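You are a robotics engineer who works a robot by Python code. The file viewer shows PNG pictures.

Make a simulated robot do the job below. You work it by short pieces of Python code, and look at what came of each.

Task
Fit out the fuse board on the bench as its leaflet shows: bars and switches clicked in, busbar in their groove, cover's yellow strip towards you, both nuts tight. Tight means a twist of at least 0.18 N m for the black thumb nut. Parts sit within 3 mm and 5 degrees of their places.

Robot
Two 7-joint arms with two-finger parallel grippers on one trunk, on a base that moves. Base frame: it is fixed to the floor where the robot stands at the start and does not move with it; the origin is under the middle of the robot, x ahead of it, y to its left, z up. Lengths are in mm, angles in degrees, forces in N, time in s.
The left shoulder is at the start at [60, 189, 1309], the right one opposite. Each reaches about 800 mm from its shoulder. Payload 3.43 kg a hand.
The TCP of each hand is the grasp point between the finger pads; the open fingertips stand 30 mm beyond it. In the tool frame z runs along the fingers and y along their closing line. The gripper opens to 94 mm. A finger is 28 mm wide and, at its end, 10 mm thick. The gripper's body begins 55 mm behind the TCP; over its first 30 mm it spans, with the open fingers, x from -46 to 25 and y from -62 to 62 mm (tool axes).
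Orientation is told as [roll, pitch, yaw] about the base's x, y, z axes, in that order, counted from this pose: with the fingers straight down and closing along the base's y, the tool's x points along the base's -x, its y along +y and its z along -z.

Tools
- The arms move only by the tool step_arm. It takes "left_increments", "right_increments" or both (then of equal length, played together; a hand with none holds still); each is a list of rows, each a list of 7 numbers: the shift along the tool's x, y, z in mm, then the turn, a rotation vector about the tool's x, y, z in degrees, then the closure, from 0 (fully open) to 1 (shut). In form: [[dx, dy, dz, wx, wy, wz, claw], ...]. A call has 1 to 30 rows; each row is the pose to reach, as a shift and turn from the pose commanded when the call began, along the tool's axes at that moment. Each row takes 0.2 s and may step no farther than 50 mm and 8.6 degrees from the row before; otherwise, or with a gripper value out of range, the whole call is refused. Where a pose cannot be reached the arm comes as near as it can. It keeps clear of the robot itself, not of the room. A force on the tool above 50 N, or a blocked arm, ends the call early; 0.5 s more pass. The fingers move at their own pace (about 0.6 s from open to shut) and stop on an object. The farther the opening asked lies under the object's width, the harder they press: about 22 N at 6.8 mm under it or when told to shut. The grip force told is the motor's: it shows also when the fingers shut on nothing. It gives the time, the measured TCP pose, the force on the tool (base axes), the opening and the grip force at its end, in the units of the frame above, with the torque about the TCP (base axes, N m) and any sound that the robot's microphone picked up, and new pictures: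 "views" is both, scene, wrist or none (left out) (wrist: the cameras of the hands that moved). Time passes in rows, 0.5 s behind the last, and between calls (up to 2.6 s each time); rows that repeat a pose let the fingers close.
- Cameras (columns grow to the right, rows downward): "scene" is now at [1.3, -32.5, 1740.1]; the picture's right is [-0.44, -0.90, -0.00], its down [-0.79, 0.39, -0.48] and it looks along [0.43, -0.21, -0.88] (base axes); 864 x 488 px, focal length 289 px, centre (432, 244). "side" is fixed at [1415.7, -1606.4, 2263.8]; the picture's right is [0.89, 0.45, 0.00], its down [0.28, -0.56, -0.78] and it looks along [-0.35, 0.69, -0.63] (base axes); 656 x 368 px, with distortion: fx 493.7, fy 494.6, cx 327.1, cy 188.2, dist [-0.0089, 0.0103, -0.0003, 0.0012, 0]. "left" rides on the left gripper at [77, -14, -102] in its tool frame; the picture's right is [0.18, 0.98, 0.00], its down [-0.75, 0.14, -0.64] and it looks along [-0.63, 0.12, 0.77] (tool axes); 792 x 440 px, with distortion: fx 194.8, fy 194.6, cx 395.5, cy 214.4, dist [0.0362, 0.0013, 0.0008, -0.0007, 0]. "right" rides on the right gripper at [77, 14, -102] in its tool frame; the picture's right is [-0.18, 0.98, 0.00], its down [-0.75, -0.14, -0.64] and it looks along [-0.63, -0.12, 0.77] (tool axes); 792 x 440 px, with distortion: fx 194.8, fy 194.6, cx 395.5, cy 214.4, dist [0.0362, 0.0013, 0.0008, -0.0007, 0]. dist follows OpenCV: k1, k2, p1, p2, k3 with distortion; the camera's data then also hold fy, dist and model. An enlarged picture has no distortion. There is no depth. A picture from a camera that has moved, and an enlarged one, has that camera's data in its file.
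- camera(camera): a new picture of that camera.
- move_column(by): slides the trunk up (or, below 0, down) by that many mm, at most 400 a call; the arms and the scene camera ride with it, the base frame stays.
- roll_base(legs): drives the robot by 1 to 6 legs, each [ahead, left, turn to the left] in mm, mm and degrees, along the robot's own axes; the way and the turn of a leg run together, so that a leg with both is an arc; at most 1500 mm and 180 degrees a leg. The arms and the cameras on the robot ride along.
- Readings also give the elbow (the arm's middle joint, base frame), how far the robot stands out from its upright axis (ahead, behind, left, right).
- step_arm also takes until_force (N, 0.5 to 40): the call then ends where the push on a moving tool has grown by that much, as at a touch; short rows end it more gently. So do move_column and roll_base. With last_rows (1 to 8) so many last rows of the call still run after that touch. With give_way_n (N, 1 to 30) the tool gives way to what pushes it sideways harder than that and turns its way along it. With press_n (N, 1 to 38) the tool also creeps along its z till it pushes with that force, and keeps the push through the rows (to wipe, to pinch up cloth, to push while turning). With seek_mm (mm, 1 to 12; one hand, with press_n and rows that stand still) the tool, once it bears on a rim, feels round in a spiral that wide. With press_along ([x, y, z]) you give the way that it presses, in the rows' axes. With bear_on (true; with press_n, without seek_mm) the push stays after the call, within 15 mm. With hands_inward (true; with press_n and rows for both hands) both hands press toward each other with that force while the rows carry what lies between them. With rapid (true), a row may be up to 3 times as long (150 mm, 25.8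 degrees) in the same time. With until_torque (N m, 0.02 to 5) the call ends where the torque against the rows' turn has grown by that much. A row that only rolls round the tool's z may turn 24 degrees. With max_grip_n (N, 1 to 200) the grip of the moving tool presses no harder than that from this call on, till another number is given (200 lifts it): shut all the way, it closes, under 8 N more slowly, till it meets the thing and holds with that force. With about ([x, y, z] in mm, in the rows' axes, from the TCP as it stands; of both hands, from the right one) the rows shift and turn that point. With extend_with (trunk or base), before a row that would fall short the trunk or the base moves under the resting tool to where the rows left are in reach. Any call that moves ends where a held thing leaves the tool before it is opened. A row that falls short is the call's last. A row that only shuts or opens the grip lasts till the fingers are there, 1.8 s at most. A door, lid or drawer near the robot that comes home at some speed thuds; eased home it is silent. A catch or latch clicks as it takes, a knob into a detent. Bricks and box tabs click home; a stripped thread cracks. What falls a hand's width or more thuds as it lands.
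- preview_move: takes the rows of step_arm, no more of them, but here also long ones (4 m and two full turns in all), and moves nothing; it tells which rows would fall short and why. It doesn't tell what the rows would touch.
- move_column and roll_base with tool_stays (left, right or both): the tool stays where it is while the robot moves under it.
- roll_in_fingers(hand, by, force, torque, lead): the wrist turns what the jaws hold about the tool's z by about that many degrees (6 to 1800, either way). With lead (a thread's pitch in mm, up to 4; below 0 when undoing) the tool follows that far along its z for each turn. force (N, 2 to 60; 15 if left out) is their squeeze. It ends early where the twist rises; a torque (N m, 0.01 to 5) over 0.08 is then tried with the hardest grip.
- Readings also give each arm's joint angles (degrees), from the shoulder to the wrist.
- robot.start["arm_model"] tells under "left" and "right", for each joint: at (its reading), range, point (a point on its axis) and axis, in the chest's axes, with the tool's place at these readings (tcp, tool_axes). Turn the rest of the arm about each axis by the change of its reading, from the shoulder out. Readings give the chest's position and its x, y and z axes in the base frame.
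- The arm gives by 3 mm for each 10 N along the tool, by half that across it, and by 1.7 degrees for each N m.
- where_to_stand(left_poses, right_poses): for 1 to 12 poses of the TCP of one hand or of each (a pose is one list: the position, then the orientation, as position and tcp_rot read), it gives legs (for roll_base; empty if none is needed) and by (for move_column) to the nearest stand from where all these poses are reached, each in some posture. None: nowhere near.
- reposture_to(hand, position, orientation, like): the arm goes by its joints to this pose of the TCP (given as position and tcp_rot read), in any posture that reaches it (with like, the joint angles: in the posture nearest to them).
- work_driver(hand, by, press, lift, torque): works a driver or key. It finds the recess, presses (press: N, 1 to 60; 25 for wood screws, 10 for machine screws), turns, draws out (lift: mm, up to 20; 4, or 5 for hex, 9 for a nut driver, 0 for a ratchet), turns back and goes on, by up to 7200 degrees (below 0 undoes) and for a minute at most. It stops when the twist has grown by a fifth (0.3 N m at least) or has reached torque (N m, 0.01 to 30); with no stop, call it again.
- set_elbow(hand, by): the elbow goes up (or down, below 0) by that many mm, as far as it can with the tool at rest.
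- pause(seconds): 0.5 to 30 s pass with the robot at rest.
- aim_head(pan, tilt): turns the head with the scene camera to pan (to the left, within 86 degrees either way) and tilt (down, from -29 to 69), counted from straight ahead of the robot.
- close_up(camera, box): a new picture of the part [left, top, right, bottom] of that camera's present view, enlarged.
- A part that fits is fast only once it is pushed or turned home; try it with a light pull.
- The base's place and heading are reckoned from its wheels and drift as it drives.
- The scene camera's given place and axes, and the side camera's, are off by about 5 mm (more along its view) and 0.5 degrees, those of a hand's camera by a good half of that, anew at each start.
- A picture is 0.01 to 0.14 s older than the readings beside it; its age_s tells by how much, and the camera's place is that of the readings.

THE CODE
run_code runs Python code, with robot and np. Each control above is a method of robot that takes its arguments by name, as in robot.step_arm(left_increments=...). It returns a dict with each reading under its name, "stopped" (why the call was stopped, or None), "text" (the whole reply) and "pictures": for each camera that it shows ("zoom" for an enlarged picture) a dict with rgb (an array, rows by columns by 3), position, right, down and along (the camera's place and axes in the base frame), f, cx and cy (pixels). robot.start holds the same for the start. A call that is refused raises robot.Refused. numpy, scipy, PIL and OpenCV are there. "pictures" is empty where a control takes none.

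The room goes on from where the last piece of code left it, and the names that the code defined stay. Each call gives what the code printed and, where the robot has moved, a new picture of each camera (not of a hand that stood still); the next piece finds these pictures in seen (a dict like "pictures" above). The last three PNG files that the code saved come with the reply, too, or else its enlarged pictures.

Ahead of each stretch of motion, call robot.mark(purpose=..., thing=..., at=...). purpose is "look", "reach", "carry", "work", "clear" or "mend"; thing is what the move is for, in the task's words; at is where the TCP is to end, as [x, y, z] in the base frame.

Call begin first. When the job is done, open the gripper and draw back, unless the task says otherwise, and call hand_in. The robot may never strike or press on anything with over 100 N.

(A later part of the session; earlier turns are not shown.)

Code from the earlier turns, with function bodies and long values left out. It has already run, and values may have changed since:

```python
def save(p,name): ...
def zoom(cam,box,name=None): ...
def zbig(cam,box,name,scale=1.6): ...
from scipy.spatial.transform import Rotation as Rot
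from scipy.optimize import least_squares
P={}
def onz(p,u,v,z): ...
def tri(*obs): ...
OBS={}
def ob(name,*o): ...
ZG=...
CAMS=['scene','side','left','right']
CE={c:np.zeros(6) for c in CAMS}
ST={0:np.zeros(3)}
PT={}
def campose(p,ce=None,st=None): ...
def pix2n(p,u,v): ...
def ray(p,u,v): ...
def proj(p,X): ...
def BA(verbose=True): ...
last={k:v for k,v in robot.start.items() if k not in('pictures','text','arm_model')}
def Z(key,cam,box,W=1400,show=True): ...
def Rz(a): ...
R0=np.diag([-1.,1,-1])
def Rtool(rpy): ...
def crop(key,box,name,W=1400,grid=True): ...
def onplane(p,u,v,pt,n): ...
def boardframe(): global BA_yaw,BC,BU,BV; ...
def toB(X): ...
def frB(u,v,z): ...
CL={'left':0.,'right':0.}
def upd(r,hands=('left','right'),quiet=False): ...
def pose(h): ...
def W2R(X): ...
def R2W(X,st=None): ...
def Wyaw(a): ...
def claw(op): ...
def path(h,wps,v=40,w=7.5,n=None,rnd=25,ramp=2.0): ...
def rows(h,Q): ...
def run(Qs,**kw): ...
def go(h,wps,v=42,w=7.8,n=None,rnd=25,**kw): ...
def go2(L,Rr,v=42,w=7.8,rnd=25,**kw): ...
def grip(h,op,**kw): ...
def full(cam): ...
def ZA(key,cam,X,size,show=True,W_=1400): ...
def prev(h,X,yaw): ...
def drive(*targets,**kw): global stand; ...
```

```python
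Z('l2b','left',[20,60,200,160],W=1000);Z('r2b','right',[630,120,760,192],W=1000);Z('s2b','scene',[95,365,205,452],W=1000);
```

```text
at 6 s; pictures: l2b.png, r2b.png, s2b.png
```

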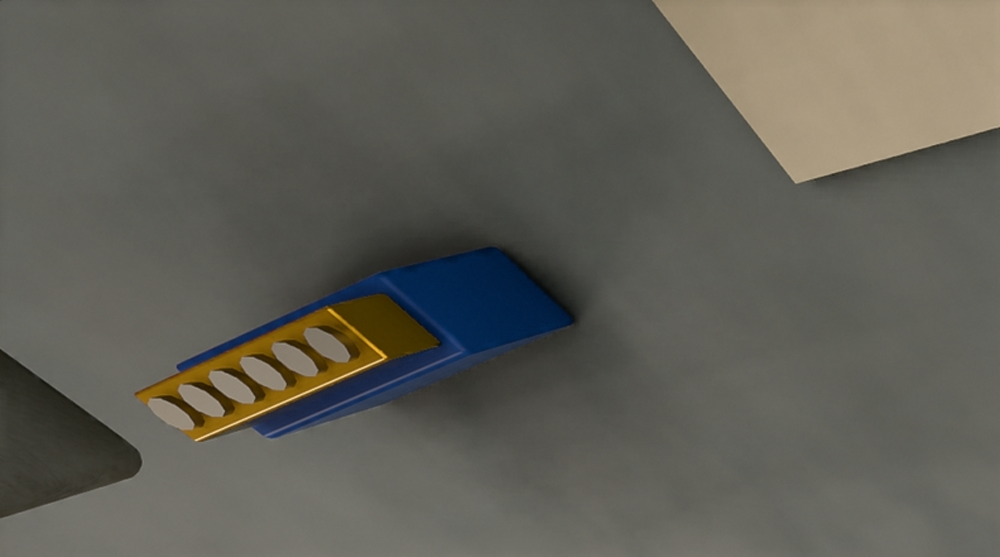

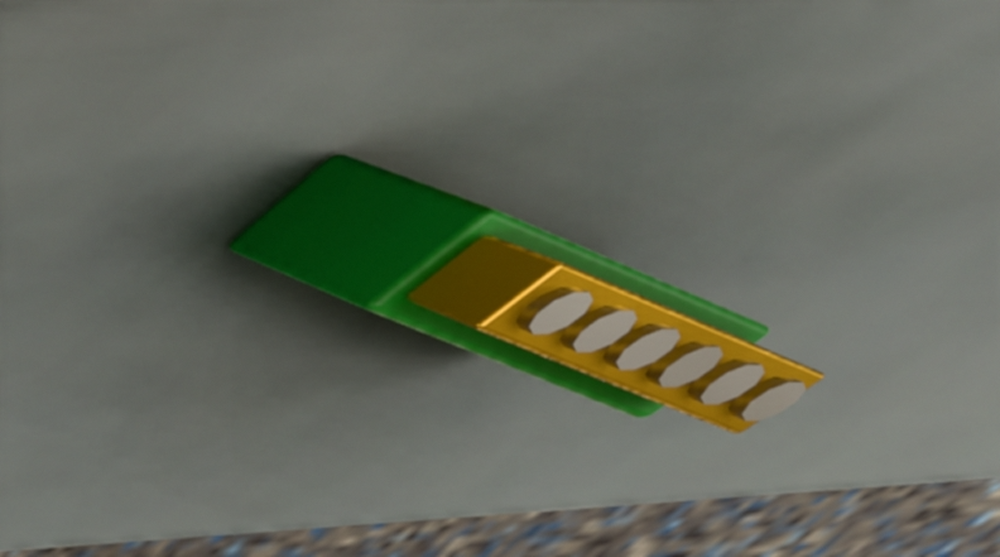

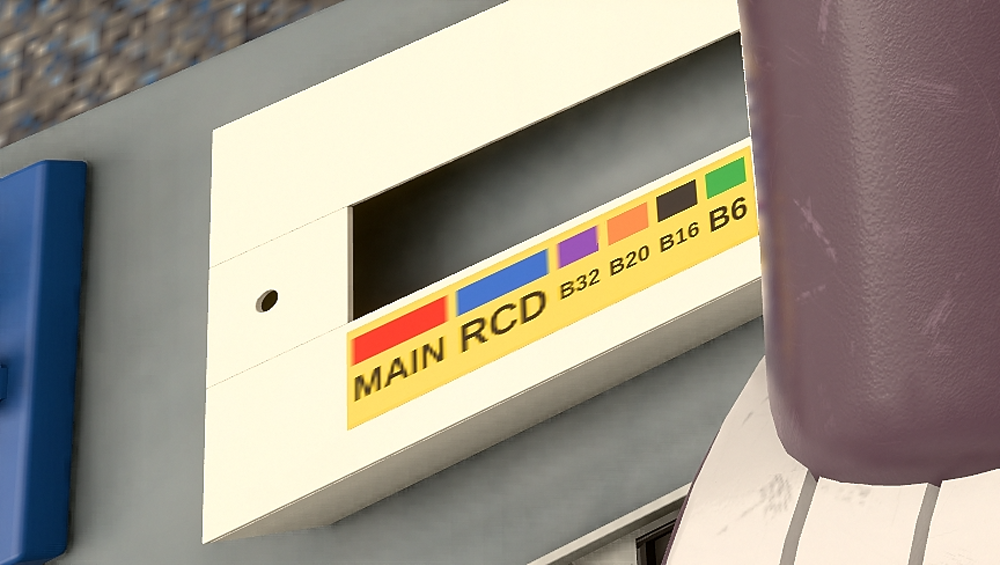

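```python
ob('blue1',('r2',555,351.5),('l2b',171,413.5));ob('blue5',('r2',767.5,315),('l2b',295,359));ob('blue6',('r2',821.5,305.5),('l2b',328,345))
ob('green1',('l2',552,145),('r2b',560,313));ob('green6',('l2',772,193),('r2b',773,400.5))
ob('covHL',('s2b',267,301));ob('covgreen',('s2b',725.5,177));ob('covFL',('s2b',202,544));ob('covWBL',('s2b',347,206));ob('covBL',('s2b',213,129),('d_cover',1103,146));ZG['cov'].append('covBL')
ob('leafBR',('l2b',795,184),('r2',1260,166),('d_parts2',840,464),('r1a',605,645))
MOUNT={}
for h in ('left','right'):
    Rs=[];ts=[]
    for k,p in P.items():
        if p['cam']==h and not k.startswith('_'):
            Rt=Rtool(p['reading'][h+'_tcp_rot']);Rs.append(Rt.T@np.stack([p['right'],p['down'],p['along']],1));ts.append((p['position']-np.array(p['reading'][h+'_position']))@Rt)
    MOUNT[h]=(np.mean(ts,0),Rot.from_matrix(Rs).mean().as_matrix());print(h,MOUNT[h][0],np.std(ts,0))
# tool-fixed observations: (picture,u,v,function of tool params)
TP=np.array([25,-60,20,40, 13,-13,29, 49,49,37,37.])
TOB=[('l_fing',228,631,lambda t:(t[0],-t[3],t[1])),('l_fing',499,660,lambda t:(t[0],-t[2],t[1])),('l_fing',1082,721,lambda t:(t[0],t[2],t[1])),('l_fing',1295,743,lambda t:(t[0],t[3],t[1])),
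('r_fing',131,699,lambda t:(t[0],-t[3],t[1])),('r_fing',333,676,lambda t:(t[0],-t[2],t[1])),('r_fing',881,613,lambda t:(t[0],t[2],t[1])),('r_fing',1133,585,lambda t:(t[0],t[3],t[1])),
('l_fing',466,180,lambda t:(t[4],-t[7],t[6])),('l_fing',470,322,lambda t:(t[5],-t[7],t[6])),('l_fing',1028,279,lambda t:(t[4],t[7],t[6])),('l_fing',970,399,lambda t:(t[5],t[7],t[6])),
('r_fing',371,271,lambda t:(t[4],-t[8],t[6])),('r_fing',423,388,lambda t:(t[5],-t[8],t[6])),('r_fing',914,178,lambda t:(t[4],t[8],t[6])),('r_fing',911,318,lambda t:(t[5],t[8],t[6])),
('l2',440,422,lambda t:(t[4],-t[9],t[6])),('l2',941,512,lambda t:(t[4],t[9],t[6])),('l2',880,654,lambda t:(t[5],t[9],t[6])),
('r2',336,415,lambda t:(t[4],-t[10],t[6])),('r2',410,600,lambda t:(t[5],-t[10],t[6])),('r2',994,300,lambda t:(t[4],t[10],t[6]))]
SWAY={2.8}
NU={}
def BA(verbose=False):
    global TP
    from scipy.sparse import lil_matrix
    names=[n for n in OBS if len(OBS[n])>=2]
    X0=[PT.get(n,tri(*OBS[n])[0]) for n in names]
    pics=sorted({o[0] for n in names for o in OBS[n]})
    sts=sorted({P[k]['stand'] for k in pics if P[k]['cam']!='side'}-{0})
    mom=lambda k:(P[k]['cam'],P[k]['reading']['time_s'])
    moms=sorted({mom(k) for k in pics if P[k]['cam']!='side'})
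    x0=np.concatenate([CE[c] for c in CAMS]+[ST[s] for s in sts]+[NU.get(m,np.zeros(6)) for m in moms]+[TP]+X0)
    o0=24+3*len(sts);ot=o0+6*len(moms);o1=ot+len(TP)
    D={k:[] for k in pics}
    for i,n in enumerate(names):
        for k,u,v in OBS[n]: D[k].append((i,pix2n(P[k],u,v)))
    D={k:(np.array([a for a,b in v]),np.array([b for a,b in v])) for k,v in D.items()}
    TD=[(P[k]['cam'],pix2n(P[k],u,v),fn) for k,u,v,fn in TOB]
    ZI=[[names.index(n) for n in ns if n in names] for ns in ZG.values()]
    sig={'scene':0.0005,'side':0.00025,'left':0.0008,'right':0.0008}
    def f(x,rep=False):
        ce={c:x[6*i:6*i+6] for i,c in enumerate(CAMS)}
        st={0:np.zeros(3)};st.update({s:x[24+3*i:27+3*i] for i,s in enumerate(sts)})
        nu={m:x[o0+6*i:o0+6*i+6] for i,m in enumerate(moms)}
        X=x[o1:].reshape(-1,3);r=[];tp=x[ot:o1]
        for k in pics:
            p=P[k];o,R=campose(p,ce[p['cam']]+nu.get(mom(k),0),st.get(p['stand'],st[0]))
            idx,d=D[k];Xc=(X[idx]-o)@R;L=np.linalg.norm(Xc,axis=1,keepdims=True)
            e=(Xc/L-d)
            r.append((e/np.hypot(sig[p['cam']],0.12/L)).ravel())
            if rep:
                E={names[i]:round(float(np.linalg.norm(e[j])*L[j,0]),1) for j,i in enumerate(idx)}
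                E={a:b for a,b in E.items() if b>=rep}
                if E: print(k,E)
        M={h:(MOUNT[h][0]+MOUNT[h][1]@ce[h][:3],MOUNT[h][1]@Rot.from_rotvec(np.radians(ce[h][3:])).as_matrix()) for h in MOUNT}
        for h,d,fn in TD:
            Xc=(np.array(fn(tp))-M[h][0])@M[h][1];r.append((Xc/np.linalg.norm(Xc)-d)/0.002)
        r.append([(tp[4]+tp[5])/.6,(tp[6]-29.7)/.7,(tp[0]-25)/10])
        for c in CAMS:
            k=1 if c in('scene','side') else .55
            r.append(ce[c]/(k*np.array([3,3,6,.3,.3,.3])))
        for s in sts: r.append(st[s]/[40,40,4])
        for m in moms: r.append(nu[m]/(np.array([.25]*3+[.04]*3)*(8 if m[1] in SWAY else 1)))
        for ii in ZI:
            if len(ii)>1: z=X[ii,2];r.append((z-z.mean())/.2)
        for n,z in ZFIX.items(): r.append([(X[names.index(n),2]-z)/.5])
        return np.concatenate(r)
    res=least_squares(f,x0,loss='soft_l1',f_scale=2,max_nfev=12)
    x=res.x
    for i,c in enumerate(CAMS): CE[c]=x[6*i:6*i+6]
    for i,s in enumerate(sts): ST[s]=x[24+3*i:27+3*i]
    for i,m in enumerate(moms): NU[m]=x[o0+6*i:o0+6*i+6]
    TP=x[ot:o1]
    for n,X in zip(names,x[o1:].reshape(-1,3)): PT[n]=X
    sd=np.sqrt(np.diag(np.linalg.inv(res.jac.T@res.jac)))
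    f(x,0.6)
    for i,c in enumerate(CAMS): print(c,CE[c],'sd',sd[6*i:6*i+6])
    print({s:ST[s] for s in sts},'cost',res.cost,'pt sd',sd[o1:o1+3],'TP',TP)
ZFIX={}
BA()
print(NU)
for n in ('blue1','blue6','green1','green6','pu_str','m1','botFR','leafBR','nut1'): print(n,PT[n])
AM=robot.start['arm_model']
def fk(h,q=None):
    m=AM[h];q=np.array(last[h+'_joint angles'] if q is None else q);R=np.eye(3);t=np.zeros(3);pts=[]
    for i in range(7):
        pt=np.array(m['point'][i]);pts.append(R@pt+t)
        Ri=Rot.from_rotvec(np.array(m['axis'][i])*np.radians(q[i]-m['at'][i])).as_matrix()
        t=R@(pt-Ri@pt)+t;R=R@Ri
    pts.append(R@np.array(m['tcp'])+t)
    return np.array(pts)@np.array(last['chest axes'])+last['chest position']
print(fk('left'),last['left_elbow'])
```

```text
left [ 335.14   17.99 -195.74] [286.7   35.59 105.42]
right [ 332.99   78.28 -200.02] [255.61  64.23  97.59]
d_board {'rimFL': 0.6, 'rimBR': 0.7, 'm4': 0.6, 'm5': 0.7, 'botFR': 1.0}
d_cover {'covHR': 0.7, 'covBL': 1.3}
d_parts {'nut1': 0.6, 'bk_scr': 0.8, 'red_scr1': 0.7, 'or_str': 0.6, 'gr_str': 0.7, 'red_str': 1.0}
d_parts2 {'gspool': 0.6, 'blue1': 1.6, 'blue5': 0.7, 'blue6': 0.9, 'green1': 0.9, 'leafBR': 2.6}
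l1b {'m2': 1.3, 'm3': 1.1, 'covHL': 1.1, 'covFL': 0.9, 'covgreen': 0.9}
l2 {'green1': 6.8, 'green6': 5.8}
l2b {'blue1': 4.7, 'blue5': 4.7, 'blue6': 4.7, 'leafBR': 10.6}
l_board {'rimBR': 1.4, 'm2': 1.0, 'm3': 1.0, 'm4': 0.6, 'm5': 0.6}
l_parts {'nut1': 0.9, 'nut2': 2.3, 'gspool': 1.1, 'bk_scr': 1.0, 'red_scr2': 0.7}
r1a {'nut2': 0.6, 'blue1': 0.6, 'blue5': 0.9, 'blue6': 0.7, 'green6': 0.7, 'leafBR': 7.7}
r2 {'blue1': 2.1, 'blue5': 2.1, 'blue6': 2.1, 'leafBR': 5.7}
r2b {'green1': 3.2, 'green6': 3.9}
r_board {'rimFR': 0.9, 'rimBL': 0.8, 'rimBR': 1.3, 'postR': 0.8, 'botFR': 0.9, 'earR': 1.2}
r_parts {'nut1': 0.8, 'gspool': 1.1, 'or_scr': 0.7, 'gr_scr': 0.6, 'or_str': 0.8, 'bk_str': 1.0}
s1a {'blue1': 0.8}
s2b {'covHL': 3.3, 'covFL': 3.3, 'covWBL': 2.6, 'covgreen': 1.5, 'covBL': 0.8}
s_board {'rimFL': 1.1}
s_cover {'covHL': 1.1, 'covFL': 1.2, 'covWBL': 1.2, 'covgreen': 1.6, 'rspool': 0.6}
s_parts {'red_scr1': 0.7, 'red_scr2': 1.0, 'bk_str': 0.9, 'red_str': 0.9}
s_parts2 {'nut2': 0.6, 'blue1': 1.2}
scene [ 6.18 -8.67  3.77 -0.51  0.25 -0.26] sd [2.43 3.25 2.77 0.11 0.11 0.09]
side [ 0.62 -0.22 -5.43 -0.31 -0.13 -0.08] sd [2.71 2.55 4.99 0.08 0.08 0.1 ]
left [-8.54  1.11 -4.64 -1.31 -3.76 -0.15] sd [3.8  1.67 2.92 0.42 2.17 0.09]
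right [-0.65 12.44 -4.91 -0.24  0.02 -0.05] sd [1.45 3.75 2.6  0.21 0.09 0.09]
{1: array([  1.29, -11.25,   0.3 ])} cost 12192.384230289137 pt sd [2.77 2.39 3.19] TP [ 56.15   6.85  41.31  72.42  19.98 -11.29  53.87  44.19  86.08  43.66  63.77]
{('left', 2.8): array([ 4.99, -0.35,  1.49,  0.71,  3.36,  0.5 ]), ('left', 6.4): array([ 4.73, -3.42,  2.41,  0.46,  3.83, -0.03]), ('right', 2.8): array([-2.72, -5.24, -0.3 ,  0.78, -0.02,  0.04]), ('right', 6.4): array([-0.77, -2.71,  0.4 ,  0.73, -0.02,  0.03]), ('scene', 2.8): array([-0.44,  0.77,  2.02, -0.07, -0.05,  0.21]), ('scene', 6.4): array([-0.27,  0.01, -0.02,  0.  ,  0.01, -0.01])}
blue1 [ 728.81 -680.76  833.55]
blue6 [ 729.15 -639.25  833.68]
green1 [ 783.45 -388.91  833.35]
green6 [ 801.48 -353.49  832.92]
pu_str [793.46 -27.32 875.02]
m1 [542.57 210.48 816.28]
botFR [445.54  37.92 805.9 ]
leafBR [ 736.23 -570.23  813.78]
nut1 [ 413.81 -561.07  820.47]
[[ 421.09 -174.98 1207.62]
 [ 421.23 -174.98 1307.62]
 [ 548.9  -236.33 1379.23]
 [ 694.53 -306.45 1362.56]
 [ 754.94 -335.73 1297.92]
 [ 822.86 -368.7  1130.14]
 [ 823.04 -369.02 1060.14]
 [ 823.32 -369.75  925.14]] [690.8, -309.3, 1362.0]
at 6 s; pictures: none, as the robot has not moved
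```

```python
r00={k:v for k,v in robot.start.items() if k not in('pictures','text','arm_model')}
for p in P.values():
    if p['reading'] is last: p['reading']=r00
for h in ('left','right'):
    Rs=[];ts=[]
    for k,p in P.items():
        if p['cam']==h and not k.startswith('_') and p['reading']['time_s']!=2.8:
            Rt=Rtool(p['reading'][h+'_tcp_rot']);Rs.append(Rt.T@np.stack([p['right'],p['down'],p['along']],1));ts.append((p['position']-np.array(p['reading'][h+'_position']))@Rt)
            print(k,ts[-1],p['position'],Rot.from_matrix(Rs[-1]).as_euler('xyz',degrees=True))
    MOUNT[h]=(np.mean(ts,0),Rot.from_matrix(Rs).mean().as_matrix());print(h,MOUNT[h][0],np.std(ts,0))
print(seen['left']['position'],seen['right']['position'])
for k in ('l1a','l1b','s1a','s1b'): print(k,P[k]['position'])
```

```text
l_board [  79.7   -15.02 -101.83] [ 272.5  -13.3 1236. ] [-39.97  -0.13  79.43]
l_parts [  79.7   -15.02 -101.83] [ 272.5  -13.3 1236. ] [-39.97  -0.13  79.43]
0left [  79.7   -15.02 -101.83] [ 272.5  -13.3 1236. ] [-39.97  -0.13  79.43]
l_base [  79.7   -15.02 -101.83] [ 272.5  -13.3 1236. ] [-39.97  -0.13  79.43]
l_fing [  79.7   -15.02 -101.83] [ 272.5  -13.3 1236. ] [-39.97  -0.13  79.43]
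l2 [  77.93  -13.05 -101.41] [ 749.5 -348.4 1026.2] [-39.96   0.11  79.49]
l2b [  77.93  -13.05 -101.41] [ 749.5 -348.4 1026.2] [-39.96   0.11  79.49]
left [  79.2   -14.46 -101.71] [0.8  0.89 0.19]
r_board [  77.28   13.61 -102.68] [ 129.9 -502.6 1201. ] [-39.83  -0.01 100.77]
r_parts [  77.28   13.61 -102.68] [ 129.9 -502.6 1201. ] [-39.83  -0.01 100.77]
0right [  77.28   13.61 -102.68] [ 129.9 -502.6 1201. ] [-39.83  -0.01 100.77]
r_base [  77.28   13.61 -102.68] [ 129.9 -502.6 1201. ] [-39.83  -0.01 100.77]
r_fing [  77.28   13.61 -102.68] [ 129.9 -502.6 1201. ] [-39.83  -0.01 100.77]
r2 [  77.     14.31 -102.19] [ 640.8 -636.5 1007.6] [-39.82  -0.04 100.55]
r2b [  77.     14.31 -102.19] [ 640.8 -636.5 1007.6] [-39.82  -0.04 100.55]
right [  77.2    13.81 -102.54] [0.13 0.32 0.22]
[ 749.5 -348.4 1026.2] [ 640.8 -636.5 1007.6]
l1a [ 610.5 -402.1 1235. ]
l1b [ 610.5 -402.1 1235. ]
s1a [ 341.8 -396.4 1740. ]
s1b [ 341.8 -396.4 1740. ]
at 6 s; pictures: none, as the robot has not moved
```

```python
MOUNT={'left':(np.array([77,-14.3,-102.]),Rot.from_euler('xyz',[-39.9,0,79.45],degrees=True).as_matrix()),'right':(np.array([77,14.3,-102.]),Rot.from_euler('xyz',[-39.9,0,100.55],degrees=True).as_matrix())}
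def tcp_from(p,h):
    U,_,Vt=np.linalg.svd(np.stack([p['right'],p['down'],p['along']],1));R=U@Vt@MOUNT[h][1].T
    return np.array(p['position'])-R@MOUNT[h][0],R
def refresh(h,p=None):
    if p is None: p=robot.close_up(camera=h,box=[0,0,396,220])['pictures']['zoom']
    t,R=tcp_from(p,h);last[h+'_raw']=last[h+'_position']
    last[h+'_position']=[round(float(a),2) for a in t];last[h+'_tcp_rot']=[round(float(a),2) for a in Rot.from_matrix(R@R0).as_euler('xyz',degrees=True)]
def upd(r,hands=('left','right'),quiet=False):
    for k,v in r.items():
        if k in('pictures','text','arm_model'): continue
        if k.endswith(('_position','_tcp_rot')) and k.split('_')[0] not in hands: continue
        last[k]=v
    for h in hands: refresh(h,r['pictures'].get(h))
    if not quiet:
        known=('time_s','left_','right_','trunk','robot x','stands','chest','head','left joints allow','right joints allow')
        for l in r['text'].split('\n'):
            if not l.startswith(known) or 'mean' in l: print('  >',l)
        for h in hands:
            print(h,last[h+'_position'],last[h+'_tcp_rot'],'F',last[h+'_force'],'T',last[h+'_torque'],'open',last[h+'_opening'],'grip',last[h+'_gripper_force'],'raw',np.array(last[h+'_raw'])-last[h+'_position'])
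        print('t',last['time_s'],'stopped',r['stopped'])
    return r
def run(Qs,**kw):
    n=len(next(iter(Qs.values())));parts=int(np.ceil(n/30));idx=np.array_split(np.arange(n),parts)
    for ii in idx:
        r=robot.step_arm(**{h+'_increments':rows(h,Q[ii]) for h,Q in Qs.items()},views='wrist',**kw)
        for h,Q in Qs.items(): CL[h]=float(np.clip(Q[ii[-1],6],0,1))
        upd(r,tuple(Qs))
        if r['stopped']: break
    for h,Q in Qs.items(): print('   miss',h,np.array(last[h+'_position'])-Q[-1,:3])
    return r
def grip(h,op,n=1,**kw):
    hs=(h,) if isinstance(h,str) else h
    for x in hs: CL[x]=claw(op)
    return upd(robot.step_arm(**{x+'_increments':[[0,0,0,0,0,0,claw(op)]]*n for x in hs},views='wrist',**kw),hs)
for c in CAMS: CE[c]=np.zeros(6)
PT.clear();NU.clear();ST[1]=np.array([4.5,-5,0]);TP=np.array([25,-60,20,40, 13,-13,29, 49,49,37,37.])
BA();BA()
print(NU)
for n in ('blue1','blue6','green1','green6','pu_str','m1','botFR','leafBR','nut1'): print(n,PT[n])
refresh('left',P['l2']);refresh('right',P['r2']);print(last['left_position'],last['left_tcp_rot'],last['right_position'],last['right_tcp_rot'])
```

```text
d_board {'rimFL': 2.7, 'rimFR': 2.2, 'rimBL': 3.2, 'rimBR': 3.9, 'm1': 3.1, 'm2': 2.7, 'm3': 2.5, 'm4': 2.6, 'm5': 3.8, 'n8': 2.8, 'n5': 2.6, 'postL': 6.7, 'postR': 4.2, 'botFR': 1.7, 'earR': 4.2}
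d_cover {'covHL': 4.0, 'covFL': 4.0, 'covWBL': 8.1, 'covgreen': 4.1, 'rspool': 7.1, 'pu_str': 7.5, 'covHR': 1.5, 'covBL': 8.5}
d_parts {'nut1': 2.0, 'or_scr': 1.6, 'bk_scr': 5.3, 'red_scr1': 6.0, 'or_str': 1.5, 'gr_str': 1.5, 'bk_str': 1.6, 'red_str': 5.9}
d_parts2 {'nut2': 1.7, 'gspool': 2.2, 'blue1': 1.6, 'blue5': 1.6, 'blue6': 1.0, 'green1': 2.7, 'green6': 3.0, 'leafBR': 2.0}
l1b {'m2': 1.9, 'm3': 1.9, 'covHL': 4.3, 'covFL': 4.3, 'covgreen': 4.4, 'covHR': 3.5}
l2b {'blue5': 0.8, 'leafBR': 1.2}
l_board {'rimFL': 5.6, 'rimFR': 2.5, 'rimBR': 1.9, 'm2': 1.0, 'm3': 1.1, 'm4': 2.0, 'm5': 1.3, 'n8': 2.3, 'n5': 2.4, 'postR': 1.3, 'botFR': 2.3, 'earR': 1.5}
l_parts {'nut1': 3.2, 'nut2': 1.8, 'gspool': 2.2, 'or_scr': 2.3, 'bk_scr': 2.6, 'red_scr1': 1.2, 'red_scr2': 2.9, 'or_str': 2.2, 'gr_str': 1.4, 'red_str': 1.6}
r1a {'nut2': 1.9, 'gspool': 2.7, 'blue1': 1.2, 'blue5': 0.9, 'green1': 2.1, 'green6': 2.2, 'leafBR': 1.8}
r2 {'blue1': 1.1, 'blue5': 1.3, 'leafBR': 1.2}
r_board {'rimFR': 1.8, 'rimBL': 4.7, 'rimBR': 4.3, 'm1': 3.3, 'm2': 3.3, 'm3': 3.1, 'm4': 3.3, 'm5': 3.9, 'n8': 2.2, 'n5': 3.0, 'postR': 2.9, 'botFR': 1.9, 'earR': 3.0}
r_parts {'nut1': 0.8, 'gspool': 2.3, 'or_scr': 1.0, 'gr_scr': 2.0, 'or_str': 1.1, 'gr_str': 1.7, 'bk_str': 1.0}
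s1a {'nut2': 1.4, 'blue6': 1.5}
s1b {'rspool': 2.3, 'pu_str': 2.9}
s2b {'covHL': 1.1, 'covFL': 1.3, 'covWBL': 2.2, 'covgreen': 1.9, 'covBL': 3.5}
s_board {'rimFL': 0.6, 'rimFR': 2.3, 'rimBL': 1.0, 'm1': 0.8, 'm2': 3.4, 'm3': 3.3, 'm4': 2.1, 'n8': 2.0, 'n5': 2.0, 'postL': 4.9, 'botFR': 2.4}
s_cover {'covHL': 2.2, 'covFL': 2.2, 'covWBL': 6.0, 'covgreen': 2.0, 'rspool': 5.7}
s_parts {'nut1': 1.3, 'or_scr': 1.4, 'gr_scr': 0.9, 'bk_scr': 1.7, 'red_scr1': 1.2, 'red_scr2': 2.3, 'or_str': 1.3, 'gr_str': 1.5, 'red_str': 1.0}
s_parts2 {'nut2': 1.3, 'gspool': 1.5, 'blue1': 0.7, 'blue5': 0.7}
scene [ 0.03  0.01 -0.04 -0.16  0.22  0.03] sd [2.16 1.99 2.12 0.11 0.12 0.09]
side [-0.01  0.   -0.02 -0.16 -0.04  0.08] sd [2.73 2.68 3.66 0.08 0.08 0.15]
left [ 0.01 -0.11  0.   -0.25 -0.03 -0.09] sd [0.38 0.69 2.05 0.17 0.12 0.07]
right [-0.03 -0.04  0.09 -0.31  0.37 -0.04] sd [0.61 0.72 2.09 0.18 0.17 0.08]
{1: array([ 4.55, -4.99,  0.17])} cost 2846.867289740821 pt sd [1.86 1.57 2.91] TP [ 24.8  -60.48  20.23  40.15  13.06 -13.07  29.    49.01  48.97  37.04  36.98]
d_board {'rimFL': 1.0, 'rimFR': 0.8, 'rimBL': 1.2, 'rimBR': 0.7, 'm1': 1.0, 'm2': 1.1, 'm3': 1.0, 'm4': 1.0, 'm5': 0.8, 'n8': 1.8, 'n5': 1.2, 'postR': 1.2, 'earR': 0.9}
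d_cover {'covHL': 1.0, 'covFL': 1.0, 'covWBL': 1.4, 'covgreen': 1.2, 'rspool': 2.6, 'pu_str': 0.6, 'covHR': 3.4, 'covBL': 1.4}
d_parts {'nut1': 0.6, 'or_scr': 0.6, 'gr_scr': 0.8, 'bk_scr': 4.1, 'red_scr1': 2.8, 'or_str': 0.7, 'gr_str': 0.6, 'bk_str': 1.1, 'red_str': 0.9}
d_parts2 {'blue6': 0.7, 'green6': 0.8, 'leafBR': 0.8}
l1b {'covHL': 0.8, 'covFL': 0.6, 'covHR': 2.6}
l_board {'rimFL': 0.8, 'rimFR': 0.6, 'rimBR': 0.8, 'botFR': 0.6}
l_parts {'nut2': 1.3, 'or_scr': 0.8, 'bk_scr': 1.7, 'red_scr2': 0.8, 'or_str': 0.7, 'gr_str': 0.9}
r1a {'blue5': 0.8, 'blue6': 0.6, 'green1': 0.6, 'green6': 0.8}
r_board {'rimBR': 0.8, 'postR': 1.2}
s1a {'nut2': 0.8}
s1b {'pu_str': 0.7}
s2b {'covgreen': 0.7, 'covBL': 1.6}
s_board {'rimFR': 0.7, 'rimBL': 0.8, 'm1': 0.7, 'botFR': 0.7}
s_cover {'covWBL': 0.6, 'rspool': 2.5}
s_parts {'gr_scr': 0.8, 'bk_scr': 0.6, 'red_scr2': 3.5}
s_parts2 {'blue1': 1.0, 'blue5': 1.1}
scene [ 1.29  0.07 -0.14 -0.16  0.26 -0.09] sd [1.98 1.92 2.52 0.1  0.1  0.07]
side [-0.36 -0.55 -2.06 -0.17 -0.04  0.03] sd [2.57 2.48 3.64 0.07 0.07 0.08]
left [-0.09 -1.38 -0.47 -0.82 -0.13 -0.09] sd [0.25 0.85 2.08 0.14 0.08 0.06]
right [-0.77  2.72 -4.99 -0.23  0.13  0.03] sd [0.25 0.85 2.13 0.12 0.08 0.06]
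{1: array([ 4.54, -3.93,  0.12])} cost 532.2029466434543 pt sd [1.74 1.99 2.2 ] TP [ 22.78 -67.5   24.14  41.39  13.34 -14.72  27.9   49.12  49.08  37.47  38.35]
{('left', 0.0): array([ 3.81,  1.03, -1.89,  0.04,  0.1 ,  0.03]), ('left', 2.8): array([ 0.28, -0.12, -0.46,  0.  ,  0.25,  0.36]), ('left', 6.4): array([-0.07,  0.43, -0.4 , -0.01, -0.07, -0.02]), ('right', 0.0): array([ 4.87,  0.2 ,  0.1 , -0.04,  0.1 ,  0.03]), ('right', 2.8): array([ 0.26, -0.04, -0.14,  0.56, -0.05,  0.03]), ('right', 6.4): array([ 0.28, -0.12,  0.08,  0.02,  0.  , -0.02]), ('scene', 0.0): array([-0.05,  0.02, -0.09, -0.02, -0.1 , -0.  ]), ('scene', 2.8): array([ 0.06, -0.1 ,  0.01, -0.09,  0.19,  0.19]), ('scene', 6.4): array([ 0.11, -0.02,  0.08,  0.02,  0.11, -0.  ])}
blue1 [ 726.77 -672.86  835.29]
blue6 [ 727.26 -632.59  835.29]
green1 [ 781.55 -384.02  835.36]
green6 [ 800.38 -349.06  835.33]
pu_str [794.27 -21.81 877.32]
m1 [543.02 218.67 818.23]
botFR [445.46  45.45 806.95]
leafBR [ 730.15 -561.07  807.73]
nut1 [ 412.33 -553.56  822.39]
[824.4, -372.46, 924.47] [-0.19, -0.24, -28.04] [717.85, -651.83, 905.79] [-0.12, -0.12, -0.6]
at 6 s; pictures: none, as the robot has not moved
```

```python
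class Res: pass
def least_squares(f,x0,loss=None,f_scale=2,max_nfev=6,it=6):
    x=x0.copy()
    for k in range(it):
        r=f(x);J=np.empty((len(r),len(x)))
        if k<3:
            for i in range(len(x)):
                y=x.copy();y[i]+=1e-4;J[:,i]=(f(y)-r)/1e-4
            J0=J
        J=J0
        w=np.ones(len(r)) if k==0 or loss is None else (1+(r/f_scale)**2)**-.25
        x=x-np.linalg.lstsq(J*w[:,None],r*w,rcond=None)[0]
    o=Res();o.x=x;o.jac=J*w[:,None];o.cost=float(((f(x)*w)**2).sum()/2);o.fun=f(x);return o
TOB_all=list(TOB)
def toolray(k,u,v):
    h=P[k]['cam'];ce=CE[h]
    return MOUNT[h][0]+MOUNT[h][1]@ce[:3],MOUNT[h][1]@Rot.from_rotvec(np.radians(ce[3:])).as_matrix()@pix2n(P[k],u,v)
def toolpt(k,u,v,ax,val):
    o,d=toolray(k,u,v);return o+d*(val-o[ax])/d[ax]
_inv=np.linalg.inv
np.linalg.inv=lambda A:np.linalg.pinv(A,hermitian=True) if A.shape[0]>20 else _inv(A)
TOB=[];BA();print(NU)
for n in ('blue1','blue6','green1','green6','m1','botFR'): print(n,PT[n])
for k,u,v,fn in TOB_all[:8]: print(k,toolpt(k,u,v,0,20))
for k,u,v,fn in TOB_all[8:]: print(k,toolpt(k,u,v,2,29.7))
```

```text
d_board {'botFR': 0.6}
r1a {'blue5': 0.6, 'green6': 0.7}
r_board {'postR': 0.7}
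scene [ 3.17  0.9   5.63 -0.24  0.34 -0.22] sd [1.7  1.76 1.92 0.09 0.09 0.08]
side [-0.55  0.26  0.29 -0.31 -0.14 -0.  ] sd [2.57 2.35 4.09 0.06 0.07 0.09]
left [ 0.15  0.14  2.53 -0.   -0.11 -0.03] sd [1.05 1.12 1.85 0.11 0.08 0.07]
right [ 0.29  0.96 -1.65 -0.05  0.12  0.  ] sd [1.05 1.14 1.86 0.1  0.08 0.07]
{1: array([ 3.43, -8.21,  0.04])} cost 16.35109341883831 pt sd [1.68 1.62 2.1 ] TP [ 25.   -67.5   24.14  41.39  14.03 -14.03  29.7   49.12  49.08  37.47  38.35]
{('left', 0.0): array([ 0.01, -0.03,  0.06,  0.  ,  0.  ,  0.  ]), ('left', 2.8): array([ 0.41,  0.63,  0.15, -0.12,  0.03,  0.02]), ('left', 6.4): array([-0.02,  0.02, -0.04, -0.  , -0.01, -0.  ]), ('right', 0.0): array([-0.01,  0.02, -0.06, -0.  ,  0.01, -0.  ]), ('right', 2.8): array([-1.03, -0.91, -0.49,  0.32,  0.02,  0.06]), ('right', 6.4): array([ 0.03,  0.02,  0.06, -0.  , -0.01,  0.  ]), ('scene', 0.0): array([ 0.  , -0.02,  0.  ,  0.01, -0.  ,  0.01]), ('scene', 2.8): array([-0.13,  0.13,  0.08, -0.06, -0.05, -0.  ]), ('scene', 6.4): array([ 0.02,  0.02,  0.  , -0.01,  0.01, -0.01])}
blue1 [ 725.23 -677.45  831.68]
blue6 [ 725.75 -637.26  831.76]
green1 [ 780.45 -388.92  831.77]
green6 [ 799.41 -353.84  831.71]
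m1 [540.12 212.04 813.25]
botFR [443.39  40.46 801.95]
l_fing [ 20.   -41.28 -63.88]
l_fing [ 20.   -22.01 -63.88]
l_fing [ 20.    24.76 -63.76]
l_fing [ 20.    44.02 -63.69]
r_fing [ 20.   -43.11 -62.2 ]
r_fing [ 20.   -23.6  -62.17]
r_fing [ 20.    23.91 -62.04]
r_fing [ 20.    43.42 -62.08]
l_fing [ 12.67 -48.16  29.7 ]
l_fing [-15.19 -48.18  29.7 ]
l_fing [12.25 49.8  29.7 ]
l_fing [-15.33  49.34  29.7 ]
r_fing [ 13.21 -47.25  29.7 ]
r_fing [-13.92 -47.28  29.7 ]
r_fing [13.14 49.57 29.7 ]
r_fing [-15.03  49.73  29.7 ]
l2 [ 13.14 -36.8   29.7 ]
l2 [12.58 37.89 29.7 ]
l2 [-14.8   37.28  29.7 ]
r2 [ 13.59 -36.66  29.7 ]
r2 [-13.69 -36.51  29.7 ]
r2 [13.77 39.14 29.7 ]
at 6 s; pictures: none, as the robot has not moved
```

```python
TOB=list(TOB_all);BA();print({k:v for k,v in NU.items() if k[1]!=2.8})
for n in ('blue1','blue6','green1','green6','m1','botFR','nut1','or_scr'): print(n,PT[n])
for k,u,v,fn in TOB_all[8:]: print(k,toolpt(k,u,v,2,29.7))
boardframe()
# forearm clearance at the grasp: joints 2..4 moved to put the TCP there
from scipy.optimize import minimize
def ik_guess(h,X):
    q0=np.array(last[h+'_joint angles'],float)
    def mk(d): q=q0.copy();q[:4]+=d;q[5]-=d[1:].sum();return q
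    r=minimize(lambda d:np.sum((fk(h,mk(d))[-1]-X)**2)+0.01*np.sum(d**2),np.zeros(4));return mk(r.x)
edge=np.array([W2R(np.array([686.3,-562.5,1067])*(1-t)+t*np.array([727.9,-144.3,1067])) for t in np.linspace(0,1,200)])
def segd(a,b,E):
    t=np.clip((E-a)@(b-a)/((b-a)@(b-a)),0,1);return np.linalg.norm(a+t[:,None]*(b-a)-E,axis=1).min()
q=ik_guess('left',W2R([787,-370,842]));J=fk('left',q);print(q,segd(J[4],J[5],edge),segd(J[5],J[6],edge))
```

```text
d_board {'rimFL': 0.6, 'botFR': 0.6}
r1a {'blue5': 0.6, 'green6': 0.7}
r_board {'postR': 0.7}
scene [ 4.    1.39  5.41 -0.23  0.33 -0.26] sd [1.48 1.61 1.68 0.09 0.08 0.06]
side [-0.11  0.62 -2.1  -0.33 -0.15 -0.06] sd [2.4  2.31 2.48 0.06 0.06 0.07]
left [-0.18 -1.18  2.71 -0.1  -0.1  -0.09] sd [0.18 0.53 1.77 0.09 0.06 0.05]
right [-0.91  1.2  -1.43  0.04  0.12 -0.04] sd [0.17 0.54 1.82 0.09 0.05 0.05]
{1: array([ 4.33, -8.29,  0.05])} cost 27.487101974032747 pt sd [1.3  0.88 1.89] TP [ 24.13 -65.1   21.99  40.08  13.72 -13.86  29.56  48.45  48.32  36.93  37.8 ]
{('left', 0.0): array([ 0.03, -0.06, -0.01,  0.02, -0.  ,  0.01]), ('left', 6.4): array([-0.07,  0.24,  0.01, -0.02, -0.01, -0.02]), ('right', 0.0): array([ 0.01,  0.07, -0.03, -0.02,  0.01,  0.01]), ('right', 6.4): array([ 0.11, -0.21,  0.04,  0.02, -0.  , -0.01]), ('scene', 0.0): array([ 0.  , -0.02,  0.01,  0.01, -0.  ,  0.01]), ('scene', 6.4): array([ 0.02,  0.03,  0.  , -0.01,  0.01, -0.01])}
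blue1 [ 726.03 -678.66  830.78]
blue6 [ 726.51 -638.35  830.84]
green1 [ 780.98 -389.41  830.86]
green6 [ 799.92 -354.28  830.8 ]
m1 [539.96 211.94 812.1 ]
botFR [443.24  40.06 800.83]
nut1 [ 410.99 -559.49  816.76]
or_scr [ 438.97 -506.09  850.13]
l_fing [ 13.65 -48.39  29.7 ]
l_fing [-14.06 -48.4   29.7 ]
l_fing [13.34 48.9  29.7 ]
l_fing [-14.09  48.49  29.7 ]
r_fing [ 13.32 -48.42  29.7 ]
r_fing [-13.76 -48.41  29.7 ]
r_fing [13.33 48.32 29.7 ]
r_fing [-14.79  48.49  29.7 ]
l2 [ 14.13 -37.11  29.7 ]
l2 [13.65 37.08 29.7 ]
l2 [-13.57  36.51  29.7 ]
r2 [ 13.71 -37.84  29.7 ]
r2 [-13.52 -37.66  29.7 ]
r2 [13.95 37.9  29.7 ]
board [534.78 156.47   0.  ] -5.549325386602966
[-21.18  73.39  22.88  69.48   0.4   13.94  -2.8 ] 73.84035721619681 82.95661130356517
at 6 s; pictures: none, as the robot has not moved
```

```python
ZT=800.9
def barpose(n):
    a,b=PT[n+'1'],PT[n+'6'];d=b-a;return (a+b)/2,np.degrees(np.arctan2(d[1],d[0]))-90
g,gy=barpose('green');b,by=barpose('blue');print(g,gy,b,by)
def at(X,z): return np.array([X[0],X[1],z],float)
g=g+Rz(gy)@[-3,0,0];b=b+Rz(by)@[-3,0,0]
robot.mark(purpose='reach',thing='green bar and blue bar',at=[float(a) for a in W2R(at(g,841.5))])
go2([(W2R(at(g,875)),Wyaw(gy),None),(W2R(at(g,841.5)),None,None)],[(W2R(at(b,875)),Wyaw(by),None),(W2R(at(b,841.5)),None,None)],v=25,rnd=6)
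if all(np.linalg.norm(pose(h)[0]-W2R(at(X,841.5)))<2 for h,X in(('left',g),('right',b))):
    grip(('left','right'),0)
Z('l3','left',[330,130,470,210],W=1200);Z('r3','right',[330,130,470,210],W=1200);
```

```text
[ 790.45 -371.84  830.83] -28.320364073718324 [ 726.27 -658.51  830.81] -0.6896684995975733
left [782.84, -362.56, 843.61] [-0.05, -0.02, -28.1] F [-0.1, 0.5, 0.3] T [0.0, -0.01, -0.03] open 71.1 grip 0.0 raw [ 1.06 -0.94 -0.11]
right [718.88, -649.19, 842.88] [-0.06, -0.2, -0.66] F [0.9, -0.2, -0.2] T [-0.01, 0.0, 0.01] open 72.9 grip 0.1 raw [ 0.62 -0.81 -0.88]
t 8.1 stopped None
   miss left [-0.35  0.19  2.11]
   miss right [0.46 1.56 1.38]
at 8 s; pictures: scene, right, left, side, l3.png, r3.png
```

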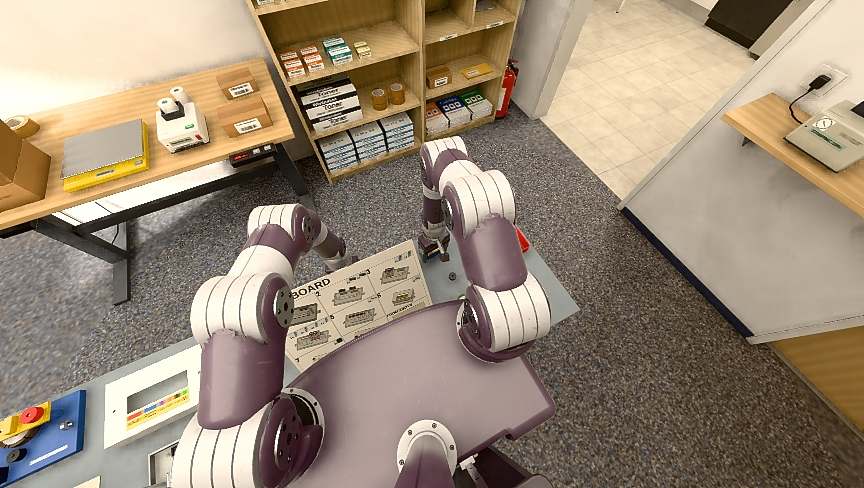

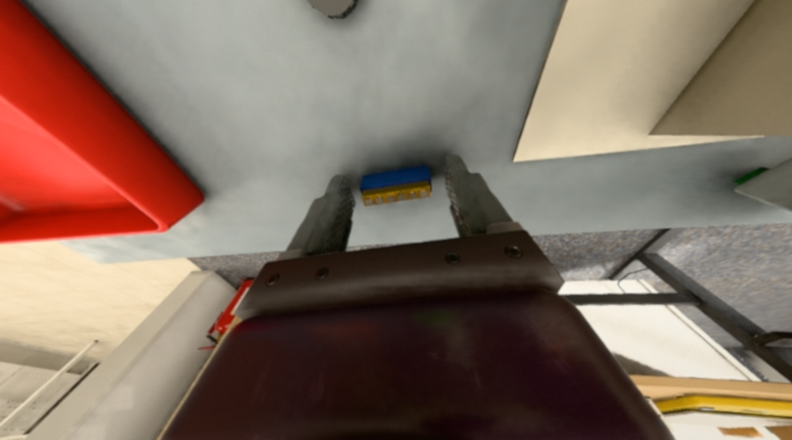

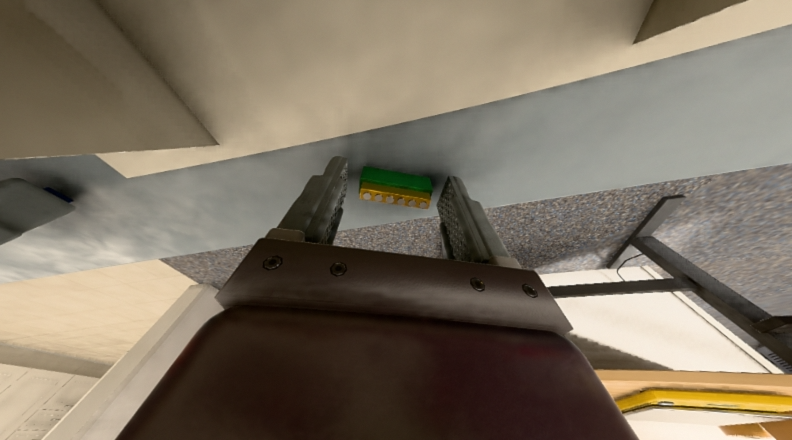

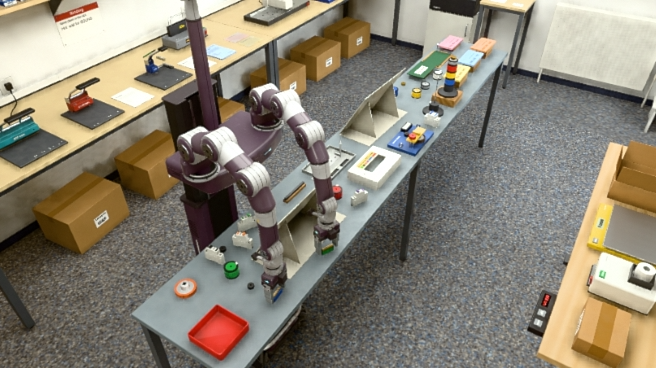

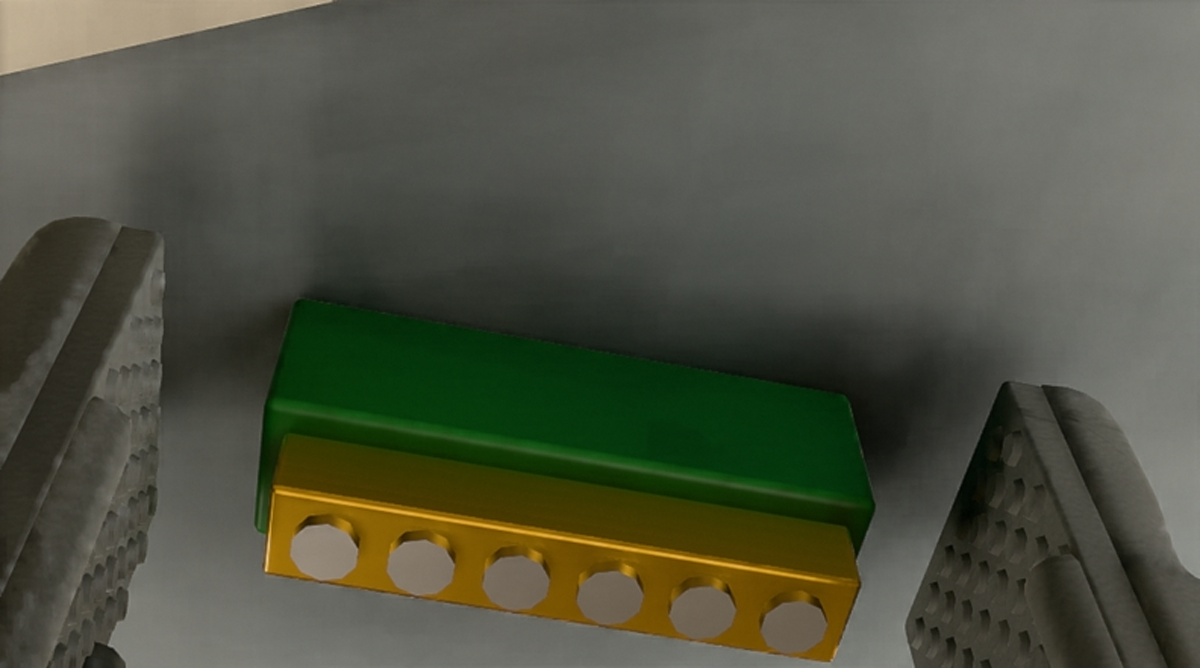

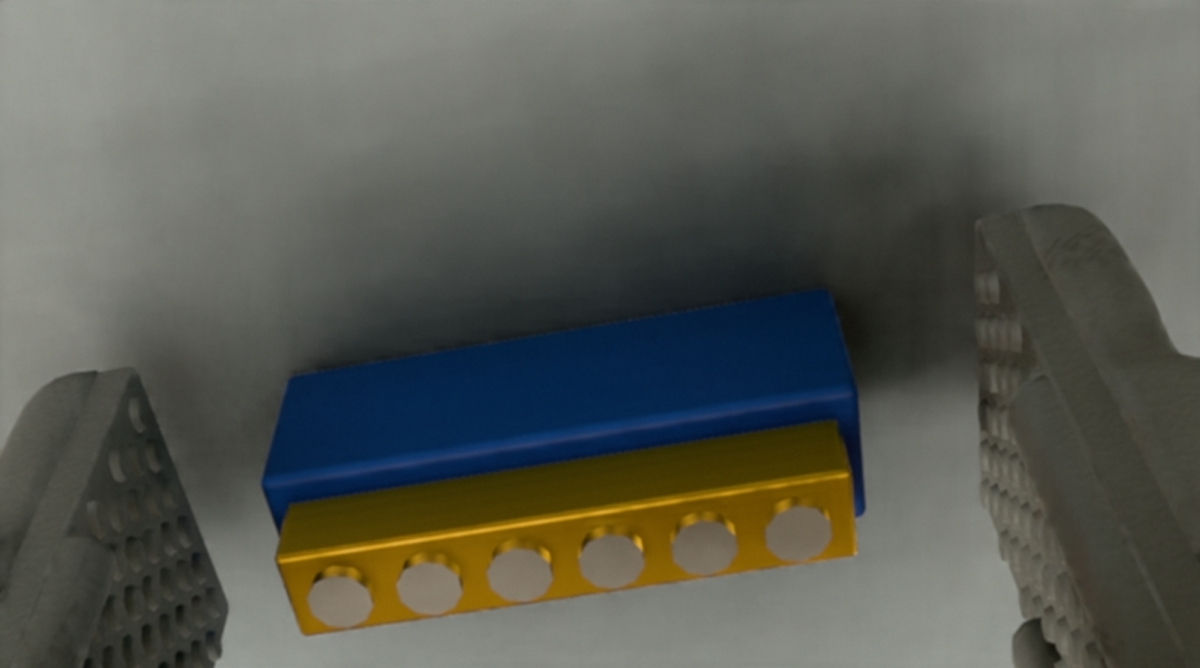

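```python
ob('green1',('l3',324,552));ob('green6',('l3',792,627));ob('blue1',('r3',340,601));ob('blue6',('r3',798.5,533))
BA()
print({k:v for k,v in NU.items() if k[1]==8.1})
for n in ('blue1','blue6','green1','green6','botFR'): print(n,PT[n])
print(tcp_from(P['l3'],'left')[0],tcp_from(P['r3'],'right')[0])
pl,pr=pose('left')[0]-[0,0,1.5],pose('right')[0]-[0,1,1]
run({'left':np.array([np.r_[pl,last['left_tcp_rot'],claw(60)],np.r_[pl,last['left_tcp_rot'],1]]),'right':np.array([np.r_[pr,last['right_tcp_rot'],claw(60)],np.r_[pr,last['right_tcp_rot'],1]])})
Z('l4','left',[330,130,470,210],W=1200);Z('r4','right',[330,130,470,210],W=1200);
```

```text
d_board {'rimFL': 0.6, 'botFR': 0.6}
r1a {'blue5': 0.6, 'green6': 0.8}
r_board {'postR': 0.7}
scene [ 4.02  1.33  5.42 -0.23  0.33 -0.26] sd [1.48 1.61 1.68 0.09 0.08 0.06]
side [-0.36  0.5  -1.41 -0.33 -0.15 -0.05] sd [2.39 2.31 2.38 0.06 0.06 0.07]
left [-0.14 -1.19  2.57 -0.1  -0.11 -0.1 ] sd [0.18 0.53 1.75 0.09 0.06 0.05]
right [-0.94  1.18 -1.57  0.02  0.13 -0.03] sd [0.17 0.54 1.8  0.08 0.05 0.05]
{1: array([ 4.11, -8.43,  0.04])} cost 29.464265289444683 pt sd [1.27 0.84 1.85] TP [ 24.23 -65.22  21.99  40.07  13.73 -13.88  29.57  48.5   48.36  36.96  37.83]
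{('left', 8.1): array([-0.07, -0.1 ,  0.03,  0.01, -0.  , -0.  ]), ('right', 8.1): array([-0.22, -0.05, -0.02,  0.  , -0.01, -0.  ])}
blue1 [ 725.76 -678.47  831.2 ]
blue6 [ 726.26 -638.25  831.28]
green1 [ 780.69 -389.54  831.31]
green6 [ 799.71 -354.37  831.28]
botFR [443.12  39.93 801.24]
[ 782.84 -362.56  843.61] [ 718.88 -649.19  842.88]
left [782.33, -363.08, 840.9] [0.03, 0.3, -28.05] F [0.3, -0.4, -0.7] T [-0.04, 0.03, 0.0] open 52.9 grip 21.7 raw [1.47 0.08 0.8 ]
right [718.48, -650.99, 840.96] [-0.07, 0.04, -0.57] F [1.0, 0.3, 0.5] T [0.03, -0.01, 0.0] open 53.0 grip 22.2 raw [0.22 0.79 1.54]
t 9.5 stopped None
   miss left [-0.51 -0.52 -1.21]
   miss right [-0.4  -0.8  -0.92]
at 10 s; pictures: scene, right, left, side, l4.png, r4.png
```

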